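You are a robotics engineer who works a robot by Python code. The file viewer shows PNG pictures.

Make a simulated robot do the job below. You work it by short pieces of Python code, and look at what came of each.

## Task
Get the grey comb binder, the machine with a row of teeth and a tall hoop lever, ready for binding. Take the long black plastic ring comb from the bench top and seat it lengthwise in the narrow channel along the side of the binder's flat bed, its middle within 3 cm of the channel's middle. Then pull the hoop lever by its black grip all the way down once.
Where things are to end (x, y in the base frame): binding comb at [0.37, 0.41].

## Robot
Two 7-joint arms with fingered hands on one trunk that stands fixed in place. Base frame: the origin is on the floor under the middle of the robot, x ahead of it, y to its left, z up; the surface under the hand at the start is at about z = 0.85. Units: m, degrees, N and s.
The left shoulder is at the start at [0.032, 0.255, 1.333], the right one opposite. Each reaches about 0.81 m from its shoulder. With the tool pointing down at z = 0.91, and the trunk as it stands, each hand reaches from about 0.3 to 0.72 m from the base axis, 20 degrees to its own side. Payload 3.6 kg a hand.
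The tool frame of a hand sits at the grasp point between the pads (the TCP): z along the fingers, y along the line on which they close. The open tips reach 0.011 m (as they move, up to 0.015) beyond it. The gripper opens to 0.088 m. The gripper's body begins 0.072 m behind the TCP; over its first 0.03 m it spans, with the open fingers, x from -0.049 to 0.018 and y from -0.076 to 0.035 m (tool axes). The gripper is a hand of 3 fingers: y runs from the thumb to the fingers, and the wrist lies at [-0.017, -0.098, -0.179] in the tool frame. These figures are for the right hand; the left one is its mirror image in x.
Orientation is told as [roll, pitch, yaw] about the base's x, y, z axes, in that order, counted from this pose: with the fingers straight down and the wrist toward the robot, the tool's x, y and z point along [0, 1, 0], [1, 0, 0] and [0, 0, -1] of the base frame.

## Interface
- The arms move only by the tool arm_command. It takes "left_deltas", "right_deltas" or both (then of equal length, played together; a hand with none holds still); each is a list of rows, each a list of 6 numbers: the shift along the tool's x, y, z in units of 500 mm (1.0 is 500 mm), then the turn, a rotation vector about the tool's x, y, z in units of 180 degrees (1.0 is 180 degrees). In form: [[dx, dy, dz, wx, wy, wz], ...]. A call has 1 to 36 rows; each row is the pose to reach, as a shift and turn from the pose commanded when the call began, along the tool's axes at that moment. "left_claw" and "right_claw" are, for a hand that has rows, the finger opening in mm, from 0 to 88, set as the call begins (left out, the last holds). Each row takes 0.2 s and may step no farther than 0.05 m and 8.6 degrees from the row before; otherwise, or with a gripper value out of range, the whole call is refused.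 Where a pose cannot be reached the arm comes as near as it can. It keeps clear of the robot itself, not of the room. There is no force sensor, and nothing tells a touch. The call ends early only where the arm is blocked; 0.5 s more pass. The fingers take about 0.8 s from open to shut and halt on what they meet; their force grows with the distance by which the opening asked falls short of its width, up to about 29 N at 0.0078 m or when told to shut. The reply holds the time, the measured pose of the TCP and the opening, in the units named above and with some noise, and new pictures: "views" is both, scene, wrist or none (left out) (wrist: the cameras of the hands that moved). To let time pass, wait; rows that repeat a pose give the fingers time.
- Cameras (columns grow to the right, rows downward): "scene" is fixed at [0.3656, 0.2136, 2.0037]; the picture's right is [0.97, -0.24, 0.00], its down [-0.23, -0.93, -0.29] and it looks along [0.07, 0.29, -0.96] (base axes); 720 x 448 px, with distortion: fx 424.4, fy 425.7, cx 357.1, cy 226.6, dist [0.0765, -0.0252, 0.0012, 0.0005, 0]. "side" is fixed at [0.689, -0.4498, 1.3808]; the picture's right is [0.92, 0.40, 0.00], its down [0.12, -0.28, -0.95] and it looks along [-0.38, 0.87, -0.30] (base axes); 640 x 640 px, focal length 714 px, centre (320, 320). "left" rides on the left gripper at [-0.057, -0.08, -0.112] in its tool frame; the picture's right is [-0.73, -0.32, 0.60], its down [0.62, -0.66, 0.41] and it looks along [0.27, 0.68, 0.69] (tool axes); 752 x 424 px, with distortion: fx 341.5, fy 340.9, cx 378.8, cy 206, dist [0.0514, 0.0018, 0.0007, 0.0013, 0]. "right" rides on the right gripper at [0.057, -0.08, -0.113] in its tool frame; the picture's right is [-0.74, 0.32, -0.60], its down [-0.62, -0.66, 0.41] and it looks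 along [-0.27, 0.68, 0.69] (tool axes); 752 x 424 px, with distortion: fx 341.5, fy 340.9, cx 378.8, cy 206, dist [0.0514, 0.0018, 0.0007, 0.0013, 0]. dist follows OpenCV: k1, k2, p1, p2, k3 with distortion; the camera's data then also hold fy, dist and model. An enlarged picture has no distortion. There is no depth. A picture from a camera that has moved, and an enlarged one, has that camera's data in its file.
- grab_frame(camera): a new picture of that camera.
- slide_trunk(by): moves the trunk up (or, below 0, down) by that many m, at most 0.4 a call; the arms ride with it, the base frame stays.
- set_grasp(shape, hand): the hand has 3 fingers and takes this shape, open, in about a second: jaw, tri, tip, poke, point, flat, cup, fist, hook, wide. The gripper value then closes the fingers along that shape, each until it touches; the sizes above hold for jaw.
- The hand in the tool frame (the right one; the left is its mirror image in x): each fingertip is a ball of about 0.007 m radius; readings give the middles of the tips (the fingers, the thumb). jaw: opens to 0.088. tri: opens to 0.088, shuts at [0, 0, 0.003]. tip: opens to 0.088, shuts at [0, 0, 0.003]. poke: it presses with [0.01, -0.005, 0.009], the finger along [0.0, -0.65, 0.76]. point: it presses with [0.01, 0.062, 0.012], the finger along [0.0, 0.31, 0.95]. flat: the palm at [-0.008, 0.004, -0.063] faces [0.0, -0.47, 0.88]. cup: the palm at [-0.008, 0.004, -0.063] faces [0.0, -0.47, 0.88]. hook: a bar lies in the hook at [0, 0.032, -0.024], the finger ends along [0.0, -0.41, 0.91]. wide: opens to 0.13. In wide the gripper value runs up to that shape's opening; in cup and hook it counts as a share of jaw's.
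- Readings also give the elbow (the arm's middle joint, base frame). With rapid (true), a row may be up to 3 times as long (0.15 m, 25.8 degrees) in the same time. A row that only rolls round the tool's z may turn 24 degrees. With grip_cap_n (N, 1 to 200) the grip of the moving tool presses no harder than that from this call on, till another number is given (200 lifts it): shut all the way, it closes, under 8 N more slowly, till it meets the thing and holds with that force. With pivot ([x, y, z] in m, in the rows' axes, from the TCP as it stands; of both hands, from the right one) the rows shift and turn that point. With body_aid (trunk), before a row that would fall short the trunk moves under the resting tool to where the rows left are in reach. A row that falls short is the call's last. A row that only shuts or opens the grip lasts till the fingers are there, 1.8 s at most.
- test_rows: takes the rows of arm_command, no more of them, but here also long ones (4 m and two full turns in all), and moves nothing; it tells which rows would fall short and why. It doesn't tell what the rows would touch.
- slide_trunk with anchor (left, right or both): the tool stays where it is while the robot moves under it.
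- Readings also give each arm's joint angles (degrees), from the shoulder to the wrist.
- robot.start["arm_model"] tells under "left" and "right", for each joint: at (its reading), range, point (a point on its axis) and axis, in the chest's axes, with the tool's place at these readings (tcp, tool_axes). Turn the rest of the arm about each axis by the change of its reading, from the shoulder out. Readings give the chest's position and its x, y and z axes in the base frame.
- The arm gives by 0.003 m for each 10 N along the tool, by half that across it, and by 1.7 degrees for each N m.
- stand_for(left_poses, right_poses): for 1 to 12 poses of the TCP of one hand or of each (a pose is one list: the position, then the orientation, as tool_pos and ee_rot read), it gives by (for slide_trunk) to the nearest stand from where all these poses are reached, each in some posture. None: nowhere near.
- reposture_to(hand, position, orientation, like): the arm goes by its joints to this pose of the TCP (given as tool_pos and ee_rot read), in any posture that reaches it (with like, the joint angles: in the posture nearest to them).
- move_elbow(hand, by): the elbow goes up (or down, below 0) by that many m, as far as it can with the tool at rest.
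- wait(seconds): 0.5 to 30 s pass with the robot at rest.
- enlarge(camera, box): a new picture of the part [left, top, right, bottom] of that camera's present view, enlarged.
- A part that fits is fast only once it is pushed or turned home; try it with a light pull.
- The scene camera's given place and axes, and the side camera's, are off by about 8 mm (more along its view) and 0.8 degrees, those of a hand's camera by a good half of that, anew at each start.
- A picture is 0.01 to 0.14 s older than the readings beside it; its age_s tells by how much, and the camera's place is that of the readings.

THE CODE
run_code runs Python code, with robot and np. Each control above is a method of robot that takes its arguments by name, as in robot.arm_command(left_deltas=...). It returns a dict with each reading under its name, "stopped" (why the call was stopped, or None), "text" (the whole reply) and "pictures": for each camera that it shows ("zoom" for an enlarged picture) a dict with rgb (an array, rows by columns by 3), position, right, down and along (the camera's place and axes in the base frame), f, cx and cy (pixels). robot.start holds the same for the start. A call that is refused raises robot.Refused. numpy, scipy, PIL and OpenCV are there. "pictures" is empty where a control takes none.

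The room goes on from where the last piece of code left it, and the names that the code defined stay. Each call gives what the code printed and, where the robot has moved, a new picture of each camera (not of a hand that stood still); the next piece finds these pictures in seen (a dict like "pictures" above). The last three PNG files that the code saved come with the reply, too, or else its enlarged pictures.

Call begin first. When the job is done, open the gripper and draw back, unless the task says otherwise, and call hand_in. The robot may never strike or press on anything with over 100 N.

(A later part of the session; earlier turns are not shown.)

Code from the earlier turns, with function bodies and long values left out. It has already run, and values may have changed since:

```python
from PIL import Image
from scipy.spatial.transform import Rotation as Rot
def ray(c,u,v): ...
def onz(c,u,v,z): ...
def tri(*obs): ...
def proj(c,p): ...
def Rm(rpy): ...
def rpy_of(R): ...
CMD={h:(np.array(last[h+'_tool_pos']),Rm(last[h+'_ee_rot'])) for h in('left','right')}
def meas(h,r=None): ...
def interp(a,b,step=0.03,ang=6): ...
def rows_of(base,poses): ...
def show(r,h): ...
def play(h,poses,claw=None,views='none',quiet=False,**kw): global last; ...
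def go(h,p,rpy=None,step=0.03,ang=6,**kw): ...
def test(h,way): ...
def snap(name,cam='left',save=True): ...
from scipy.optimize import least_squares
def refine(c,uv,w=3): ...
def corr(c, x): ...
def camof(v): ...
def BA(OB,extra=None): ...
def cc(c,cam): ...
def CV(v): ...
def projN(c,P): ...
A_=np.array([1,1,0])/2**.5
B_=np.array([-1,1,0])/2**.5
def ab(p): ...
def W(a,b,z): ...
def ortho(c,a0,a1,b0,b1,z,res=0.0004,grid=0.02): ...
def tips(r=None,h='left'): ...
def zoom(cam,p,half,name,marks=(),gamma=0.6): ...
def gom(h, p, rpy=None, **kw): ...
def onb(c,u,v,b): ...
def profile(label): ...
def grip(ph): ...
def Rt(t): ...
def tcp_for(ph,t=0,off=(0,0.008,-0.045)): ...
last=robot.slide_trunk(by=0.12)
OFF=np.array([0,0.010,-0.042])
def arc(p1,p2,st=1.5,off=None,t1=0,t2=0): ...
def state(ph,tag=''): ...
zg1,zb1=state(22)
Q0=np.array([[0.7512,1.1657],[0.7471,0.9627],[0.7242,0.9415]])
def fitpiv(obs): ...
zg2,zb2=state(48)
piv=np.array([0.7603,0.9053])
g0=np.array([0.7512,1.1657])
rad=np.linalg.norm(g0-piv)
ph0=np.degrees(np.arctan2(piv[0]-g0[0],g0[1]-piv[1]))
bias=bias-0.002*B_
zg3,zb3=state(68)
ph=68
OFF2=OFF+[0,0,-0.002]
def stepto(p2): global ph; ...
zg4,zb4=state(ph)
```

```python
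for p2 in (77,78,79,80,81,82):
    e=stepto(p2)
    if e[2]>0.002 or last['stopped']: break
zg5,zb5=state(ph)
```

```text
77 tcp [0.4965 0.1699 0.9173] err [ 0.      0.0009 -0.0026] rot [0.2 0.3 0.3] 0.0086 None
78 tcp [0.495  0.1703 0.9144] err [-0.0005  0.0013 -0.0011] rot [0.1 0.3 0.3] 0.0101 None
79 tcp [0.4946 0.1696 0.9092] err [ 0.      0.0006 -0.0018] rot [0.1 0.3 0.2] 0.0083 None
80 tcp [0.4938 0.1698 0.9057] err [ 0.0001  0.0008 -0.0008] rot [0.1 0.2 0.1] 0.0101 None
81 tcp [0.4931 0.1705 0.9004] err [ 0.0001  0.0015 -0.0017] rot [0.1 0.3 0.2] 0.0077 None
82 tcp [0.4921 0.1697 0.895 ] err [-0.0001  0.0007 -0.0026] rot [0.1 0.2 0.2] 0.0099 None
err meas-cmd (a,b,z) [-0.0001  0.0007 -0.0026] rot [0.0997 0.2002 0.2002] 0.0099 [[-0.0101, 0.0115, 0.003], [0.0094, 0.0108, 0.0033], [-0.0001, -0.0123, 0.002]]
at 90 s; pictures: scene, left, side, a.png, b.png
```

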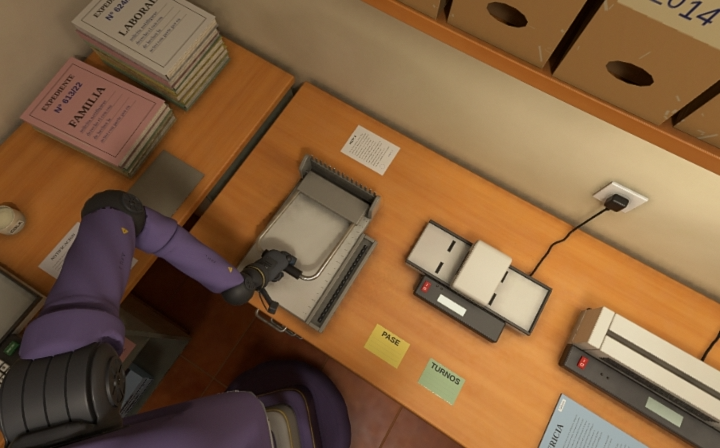

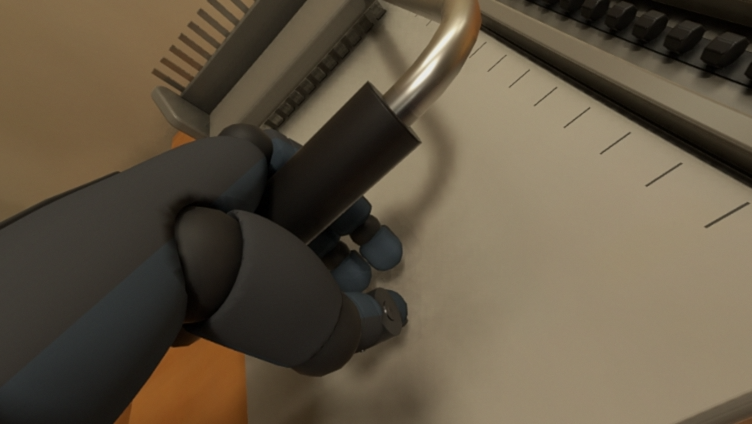

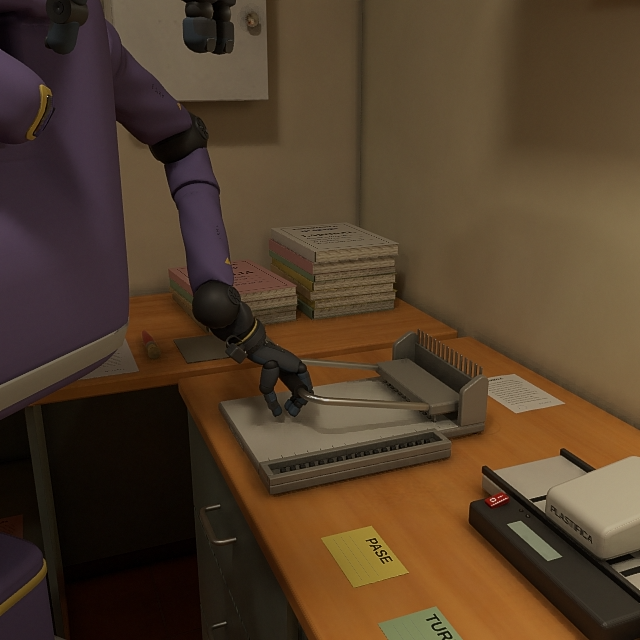

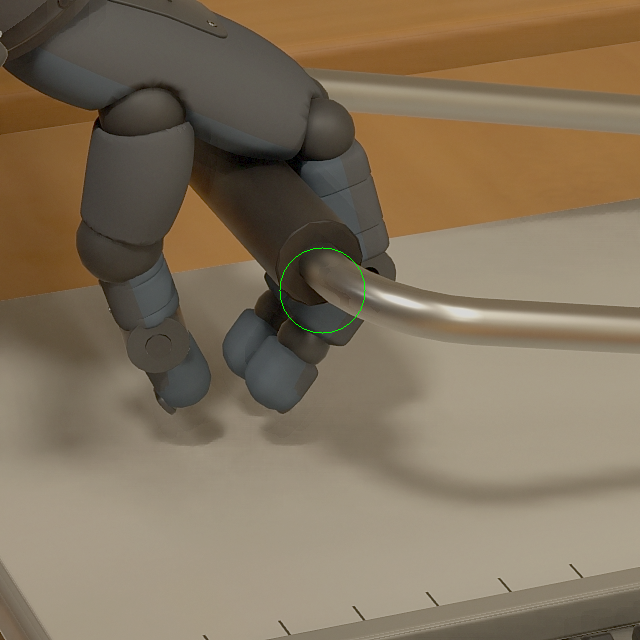

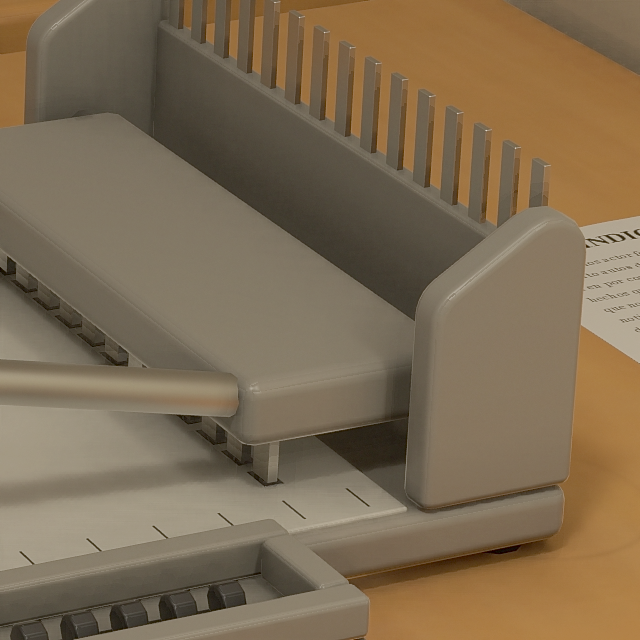

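```python
def lever_angle(c,u,v):
    q=ab(onb(c,u,v,0.114)); return np.degrees(np.arctan2(piv[0]-q[0],q[2]-piv[1]))-ph0,q
print(lever_angle(zg4,323,261),lever_angle(zg5,320,263))
for p2 in (82.5,83,83.5):
    e=stepto(p2)
    if e[2]>0.002 or last['stopped'] or meas('left')[0][2]<0.8895: break
zg6,zb6=state(ph)
```

```text
(np.float64(72.62840204823786), array([0.5076, 0.114 , 0.9748])) (np.float64(78.36270436467517), array([0.5018, 0.114 , 0.9492]))
82.5 tcp [0.4929 0.1699 0.8933] err [ 0.001   0.0009 -0.002 ] rot [0.1 0.2 0.2] 0.0099 None
83 tcp [0.4922 0.1699 0.8927] err [ 0.0005  0.0009 -0.0004] rot [-0.   0.2  0.2] 0.009 None
83.5 tcp [0.4929 0.1695 0.8929] err [0.0015 0.0005 0.0021] rot [-0.3 -0.   0.2] 0.009 None
err meas-cmd (a,b,z) [0.0015 0.0005 0.0021] rot [-0.3    -0.0005  0.2   ] 0.009 [[-0.0101, 0.0115, 0.003], [0.0094, 0.0108, 0.0033], [-0.0001, -0.0123, 0.002]]
at 91 s; pictures: scene, left, side, a.png, b.png
```

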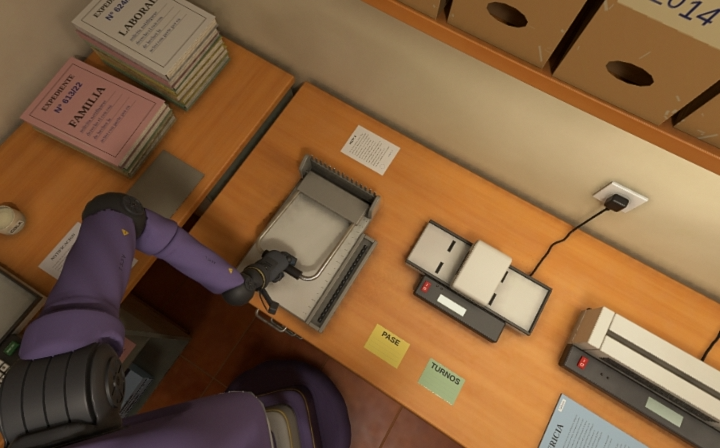

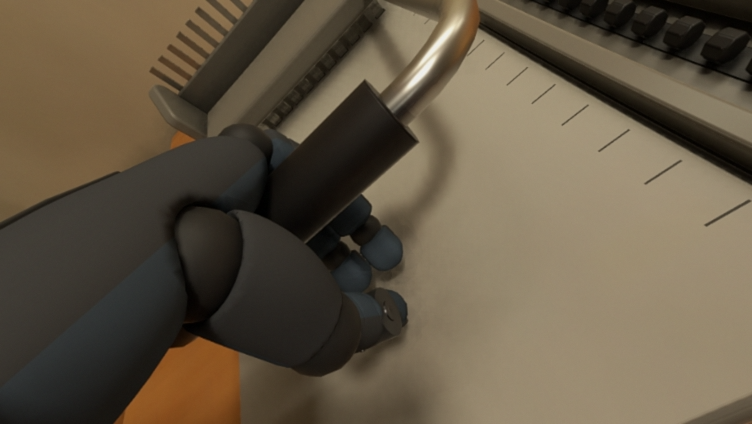

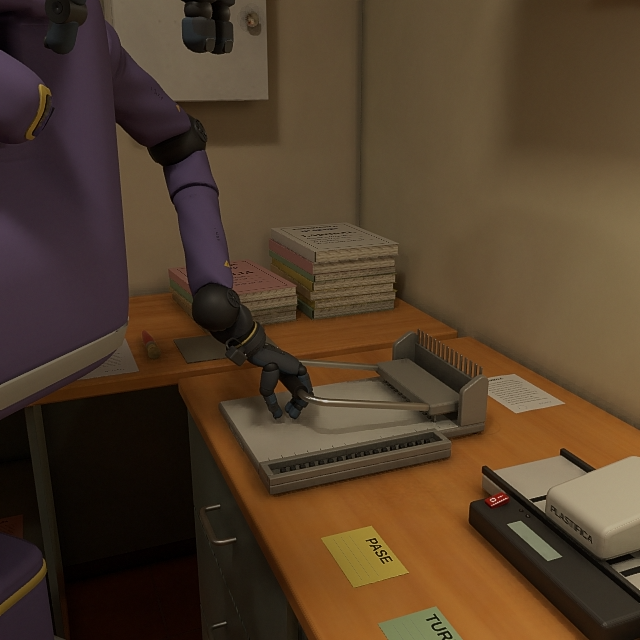

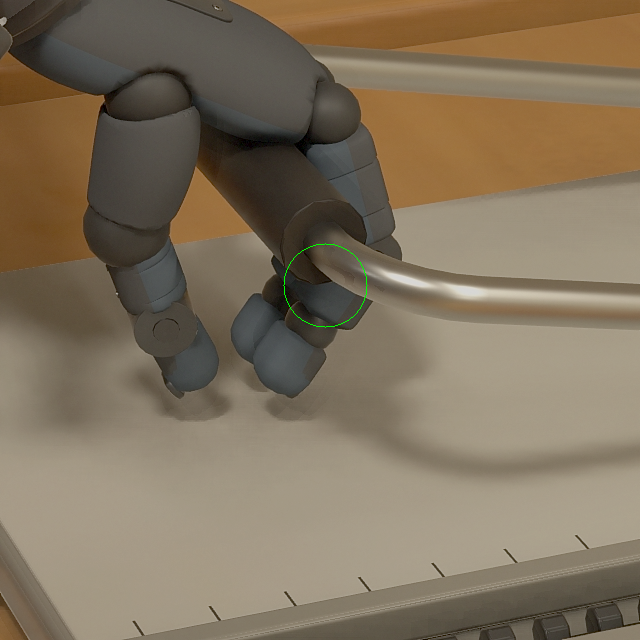

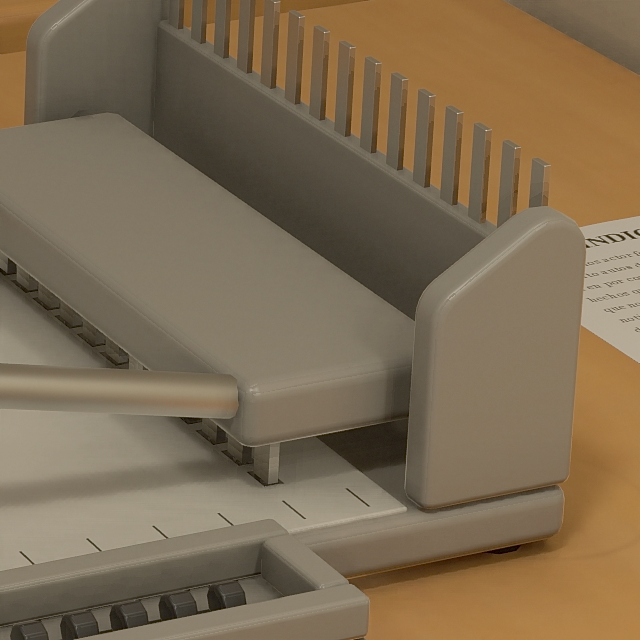

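```python
print(lever_angle(zg6,324,241))
for p2 in (84,84.5):
    e=stepto(p2)
    if last['stopped']: break
last=robot.wait(seconds=0.5); show(last,'left')
zg7,zb7=state(ph)
```

```text
(np.float64(78.79203647215915), array([0.5012, 0.114 , 0.9473]))
84 tcp [0.4933 0.1692 0.8926] err [0.0022 0.0002 0.0041] rot [-0.3 -0.   0.3] 0.009 None
84.5 tcp [0.4942 0.1688 0.8914] err [ 0.0033 -0.0002  0.0051] rot [-0.7 -0.1  0.3] 0.009 None
t 92.7 left [0.2302 0.4687 0.8914] [-0.2, -0.7, 44.7] w 0.009 J [-9.5, 65.0, -54.0, 99.8, -13.3, -54.9, 125.1] elb [0.0118, 0.5289, 1.2991] stopped None
err meas-cmd (a,b,z) [ 0.0033 -0.0004  0.0051] rot [-0.6995 -0.2018  0.3012] 0.009 [[-0.0101, 0.0115, 0.003], [0.0094, 0.0108, 0.0033], [-0.0001, -0.0123, 0.002]]
at 93 s; pictures: scene, side, a.png, b.png
```

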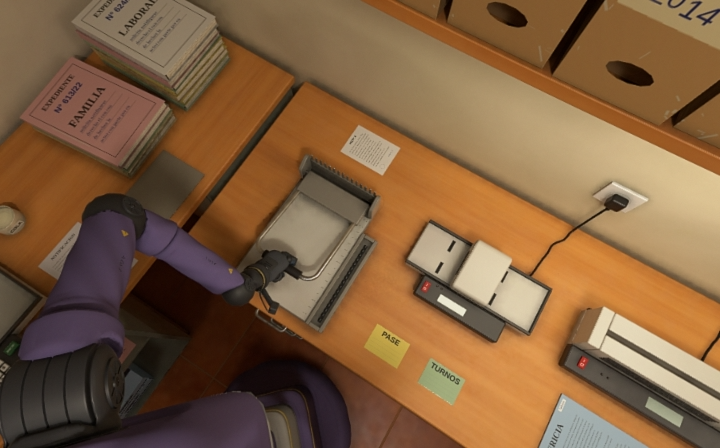

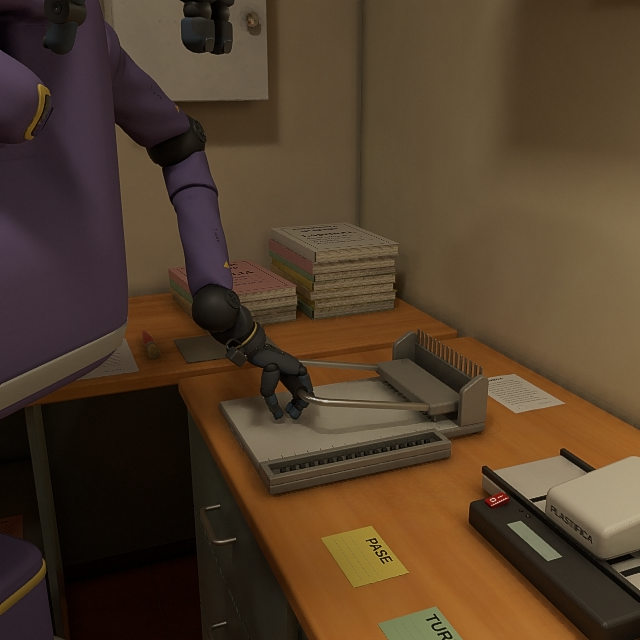

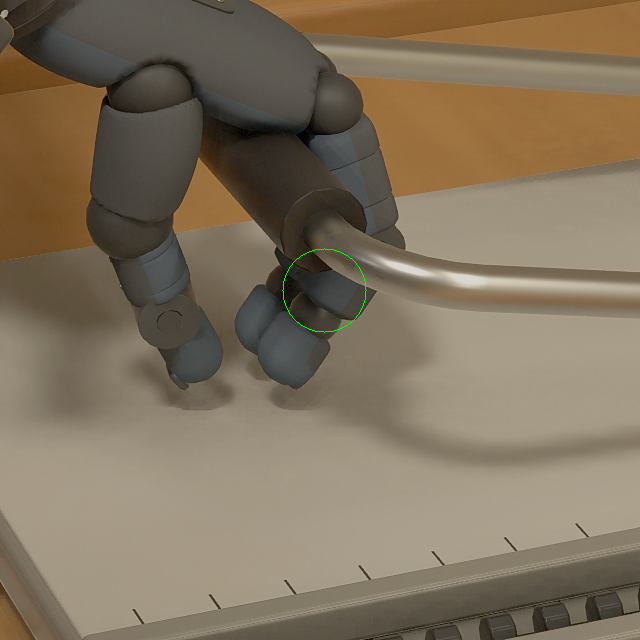

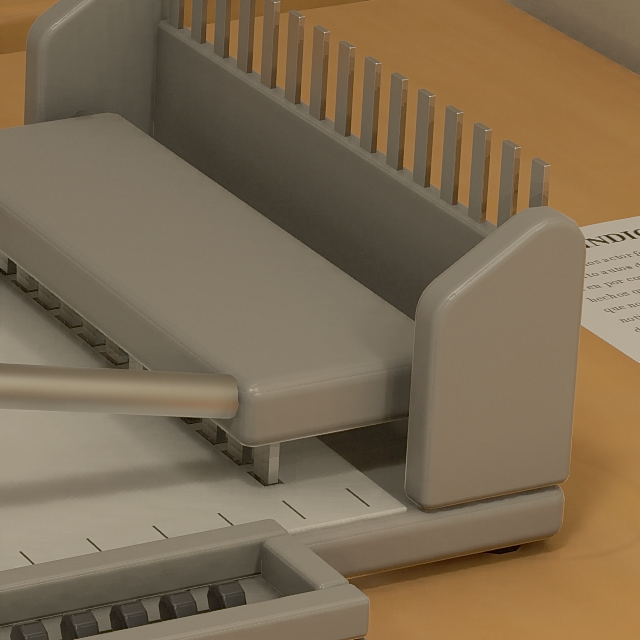

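```python
print(lever_angle(zg7,324,229))
stepto(82); stepto(79)
last=robot.wait(seconds=1.0)
zg8,zb8=state(ph)
```

```text
(np.float64(78.76783977931723), array([0.5012, 0.114 , 0.9474]))
82 tcp [0.4926 0.1695 0.8954] err [ 0.0004  0.0005 -0.0022] rot [0.1 0.3 0.4] 0.009 None
79 tcp [0.4955 0.1698 0.9108] err [ 0.001   0.0008 -0.0002] rot [0.2 0.3 0.4] 0.009 None
err meas-cmd (a,b,z) [0.0013 0.0008 0.0001] rot [0.099  0.3003 0.4003] 0.009 [[-0.0101, 0.0115, 0.003], [0.0094, 0.0108, 0.0033], [-0.0001, -0.0123, 0.002]]
at 96 s; pictures: scene, left, side, a.png, b.png
```

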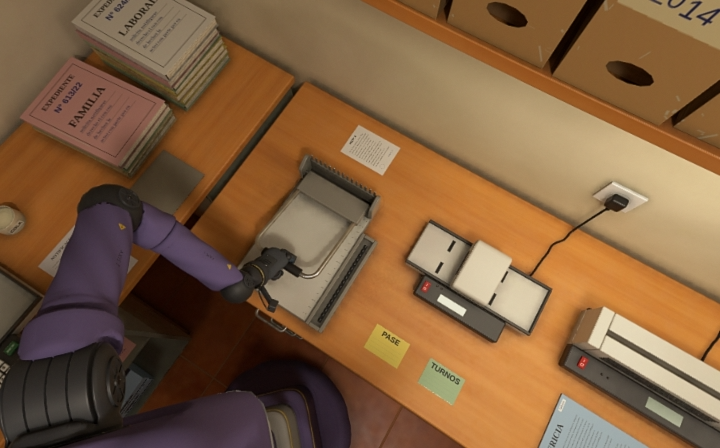

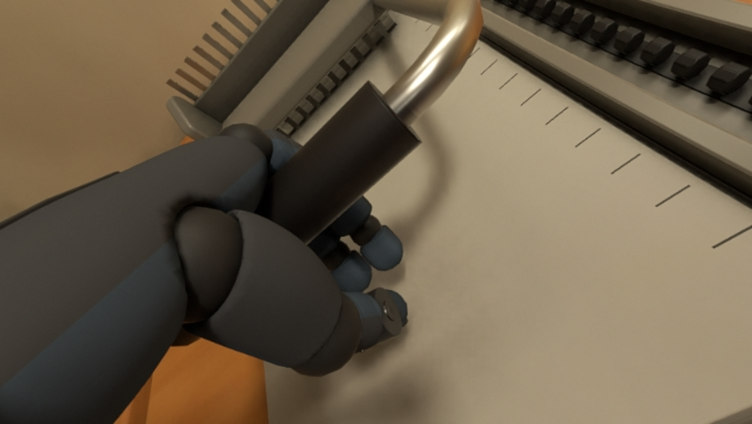

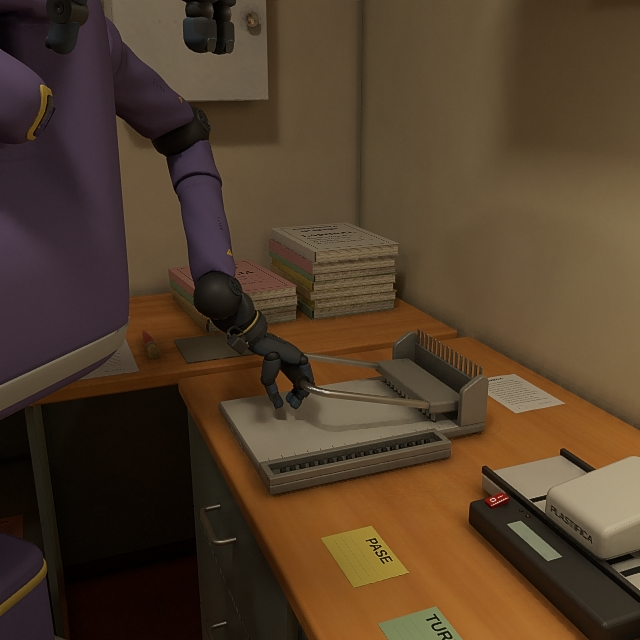

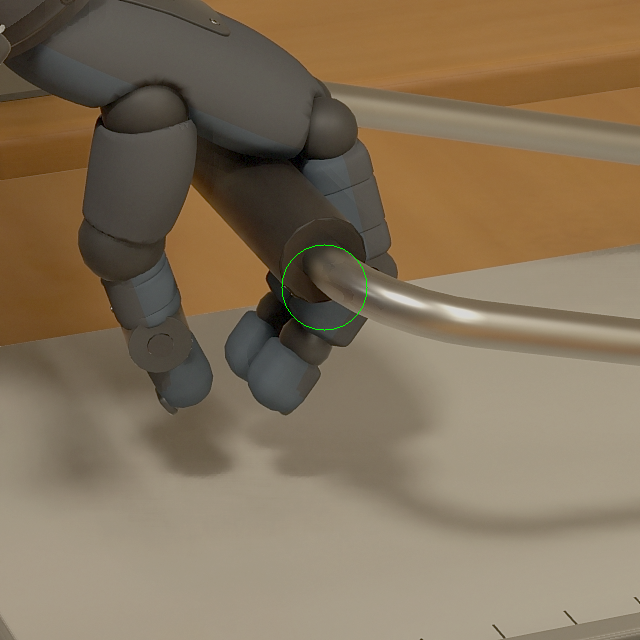

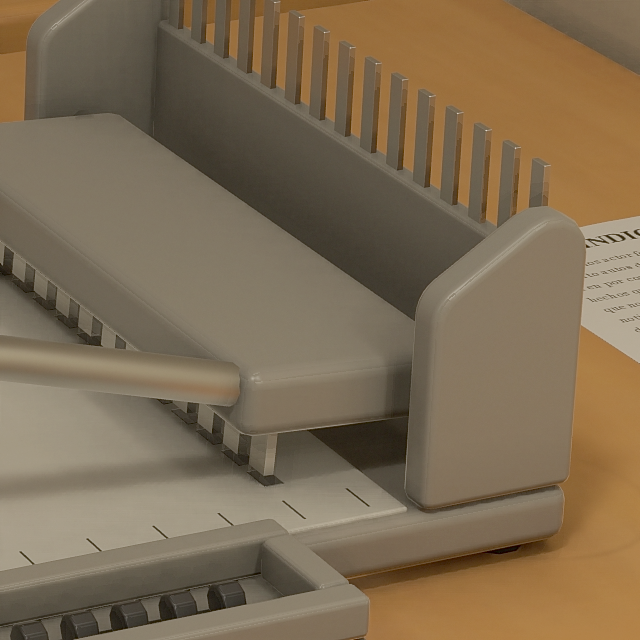

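```python
play('left',arc(79,45,st=1.5,off=OFF2))
play('left',arc(45,10,st=1.5,off=OFF))
play('left',arc(10,ph0,st=1.0,off=np.array([0,0.006,-0.040])))
last=robot.wait(seconds=0.5)
zg9,zb9=state(ph0)
```

```text
t 101.2 left [0.28   0.5195 1.044 ] [0.2, 0.0, 44.7] w 0.009 J [-7.2, 92.6, -46.5, 119.3, 9.9, -53.1, 120.7] elb [0.0378, 0.5692, 1.4456] stopped None
t 106.5 left [0.379  0.618  1.1164] [0.2, -0.2, 44.9] w 0.009 J [-1.2, 91.8, -29.5, 98.2, 42.7, -44.1, 82.1] elb [0.0488, 0.5691, 1.4504] stopped None
t 108.5 left [0.4076 0.6454 1.1232] [0.2, -0.3, 44.9] w 0.0103 J [5.7, 83.1, -25.2, 88.0, 47.7, -48.2, 64.9] elb [0.0506, 0.5635, 1.4048] stopped None
err meas-cmd (a,b,z) [ 0.0014 -0.     -0.0024] rot [-0.3002  0.1997  0.0995] 0.0094 [[-0.0101, 0.0115, 0.003], [0.0094, 0.0108, 0.0033], [-0.0001, -0.0123, 0.002]]
at 109 s; pictures: scene, left, side, a.png, b.png
```

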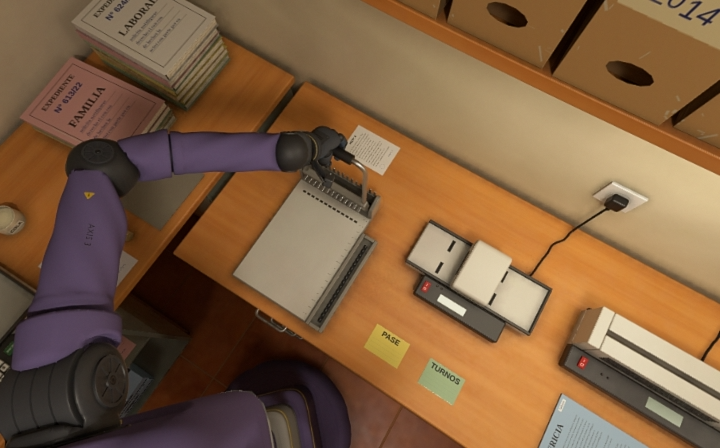

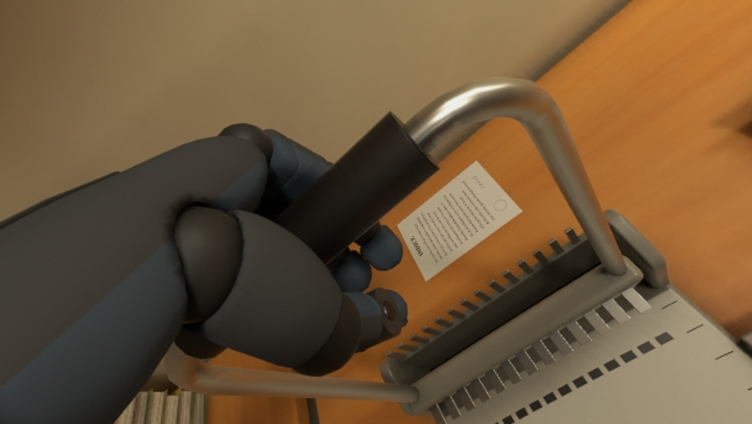

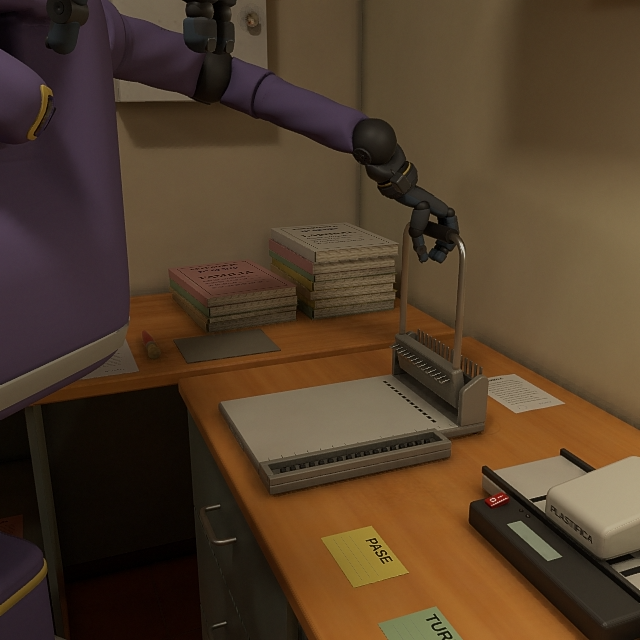

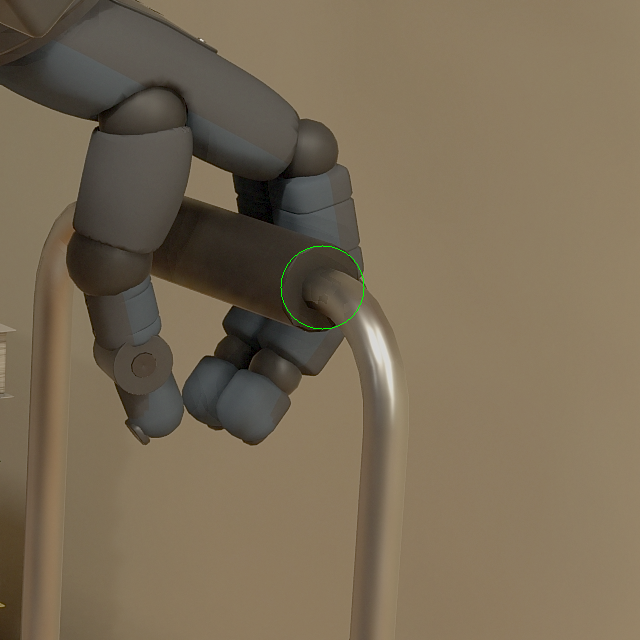

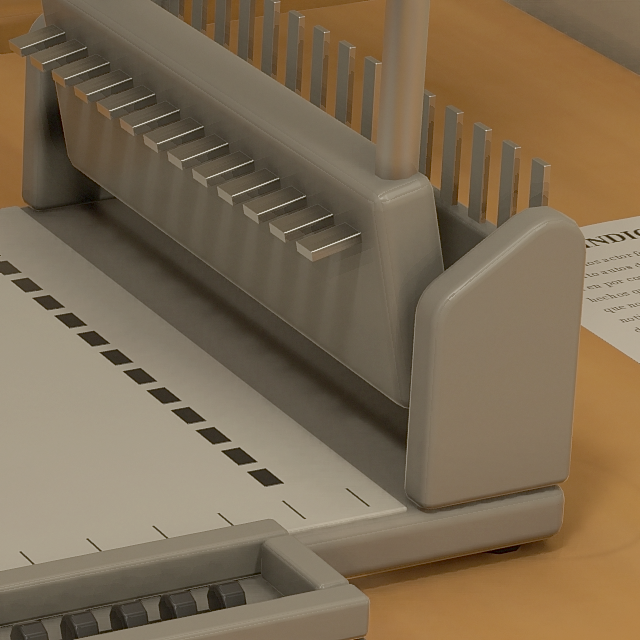

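```python
play('left',[CMD['left']]*6,claw=70)
go('left',CMD['left'][0]+0.003*A_+[0,0,0.10],step=0.012)
go('left',W(0.62,0.17,1.32),step=0.025,claw=88)
go('left',[0.30,0.56,1.36],[0,0,10],step=0.025)
last=robot.wait(seconds=1.0)
zc=zoom('scene',W(0.555,0.025,0.88),60,'a.png')
zs=zoom('side',W(0.555,0.025,0.88),105,'b.png')
Image.fromarray(np.vstack([ortho(zc,0.40,0.72,-0.01,0.07,0.878),ortho(zs,0.40,0.72,-0.01,0.07,0.878)])).save('c.png')
```

```text
t 110.9 left [0.4084 0.6474 1.1233] [0.2, -0.3, 44.9] w 0.0693 J [5.7, 83.0, -25.2, 88.0, 47.4, -48.2, 65.1] elb [0.0524, 0.5626, 1.4062] stopped None
t 113.2 left [0.4099 0.6481 1.2224] [0.2, -0.3, 44.9] w 0.0693 J [8.3, 95.7, -22.8, 93.5, 61.3, -52.4, 61.7] elb [0.046, 0.5664, 1.4782] stopped None
t 115.1 left [0.3168 0.5574 1.3212] [0.2, -0.4, 44.9] w 0.0826 J [24.1, 127.8, -40.6, 125.9, 71.6, -46.9, 79.3] elb [-0.0281, 0.511, 1.6249] stopped None
t 116.7 left [0.2996 0.5586 1.3635] [0.0, 0.0, 10.0] w 0.0826 J [43.1, 128.4, -50.4, 117.7, 108.0, -40.4, 9.9] elb [-0.083, 0.5128, 1.5972] stopped None
at 118 s; pictures: scene, left, side, a.png, b.png, c.png
```

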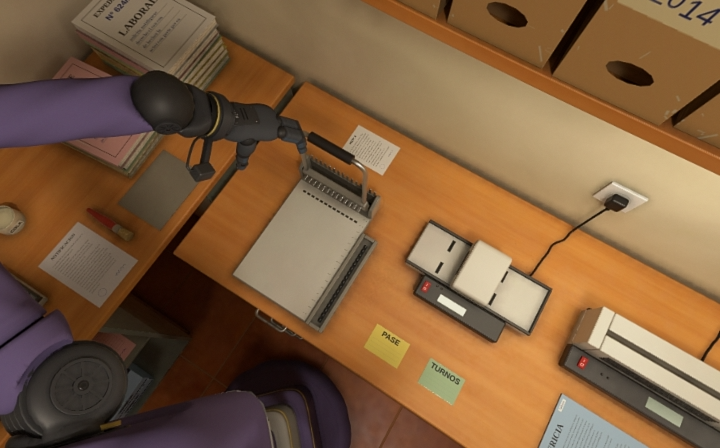

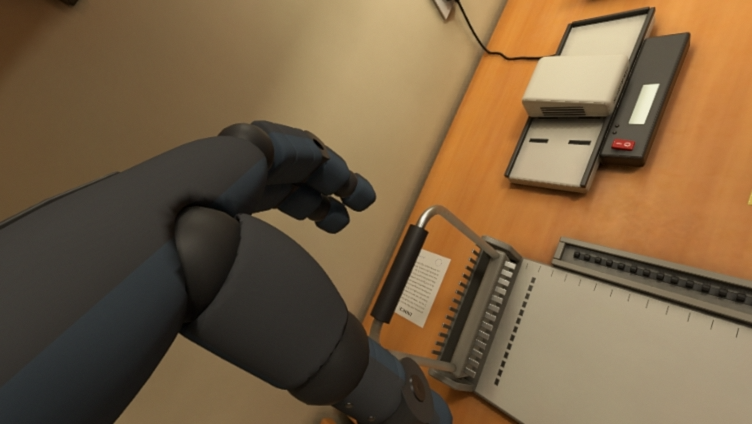

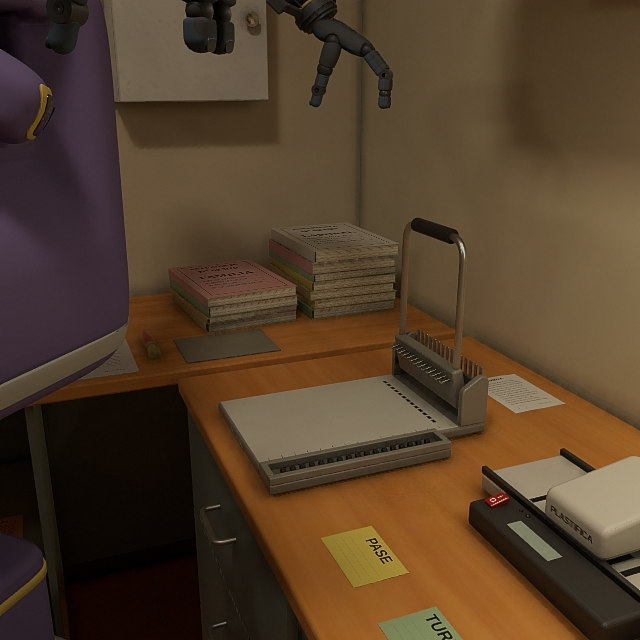

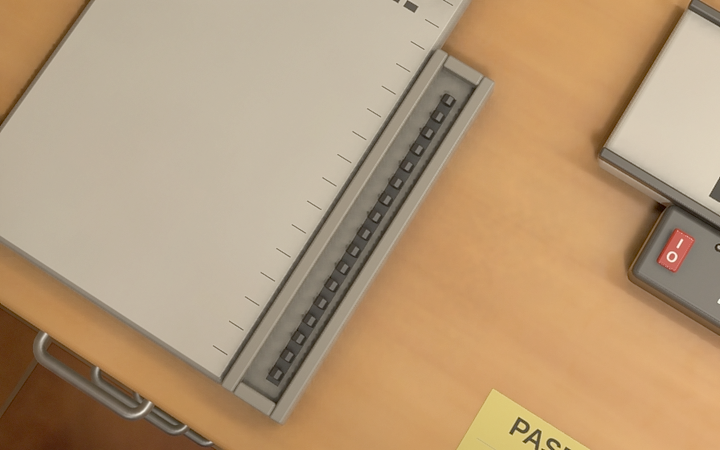

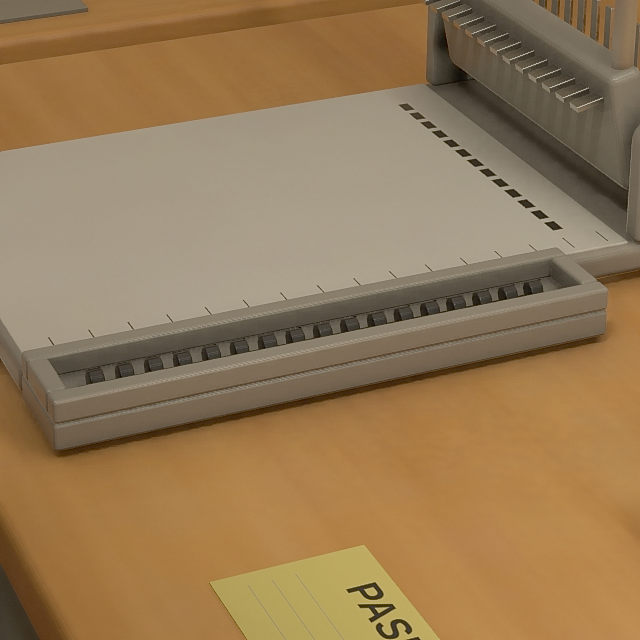

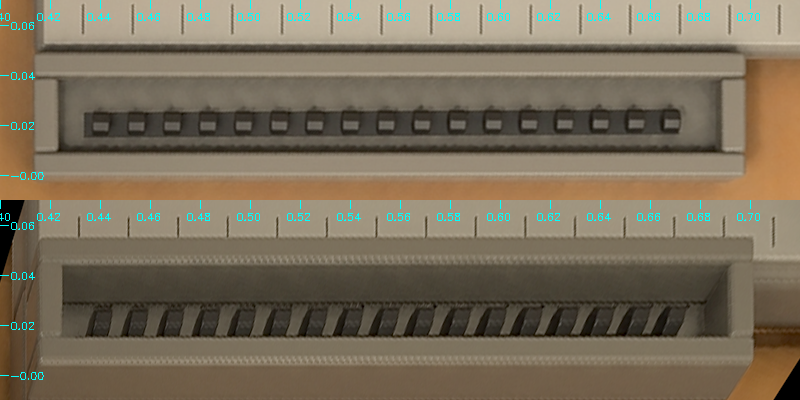

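Request:
hand_in()

```text
Handed in.
```

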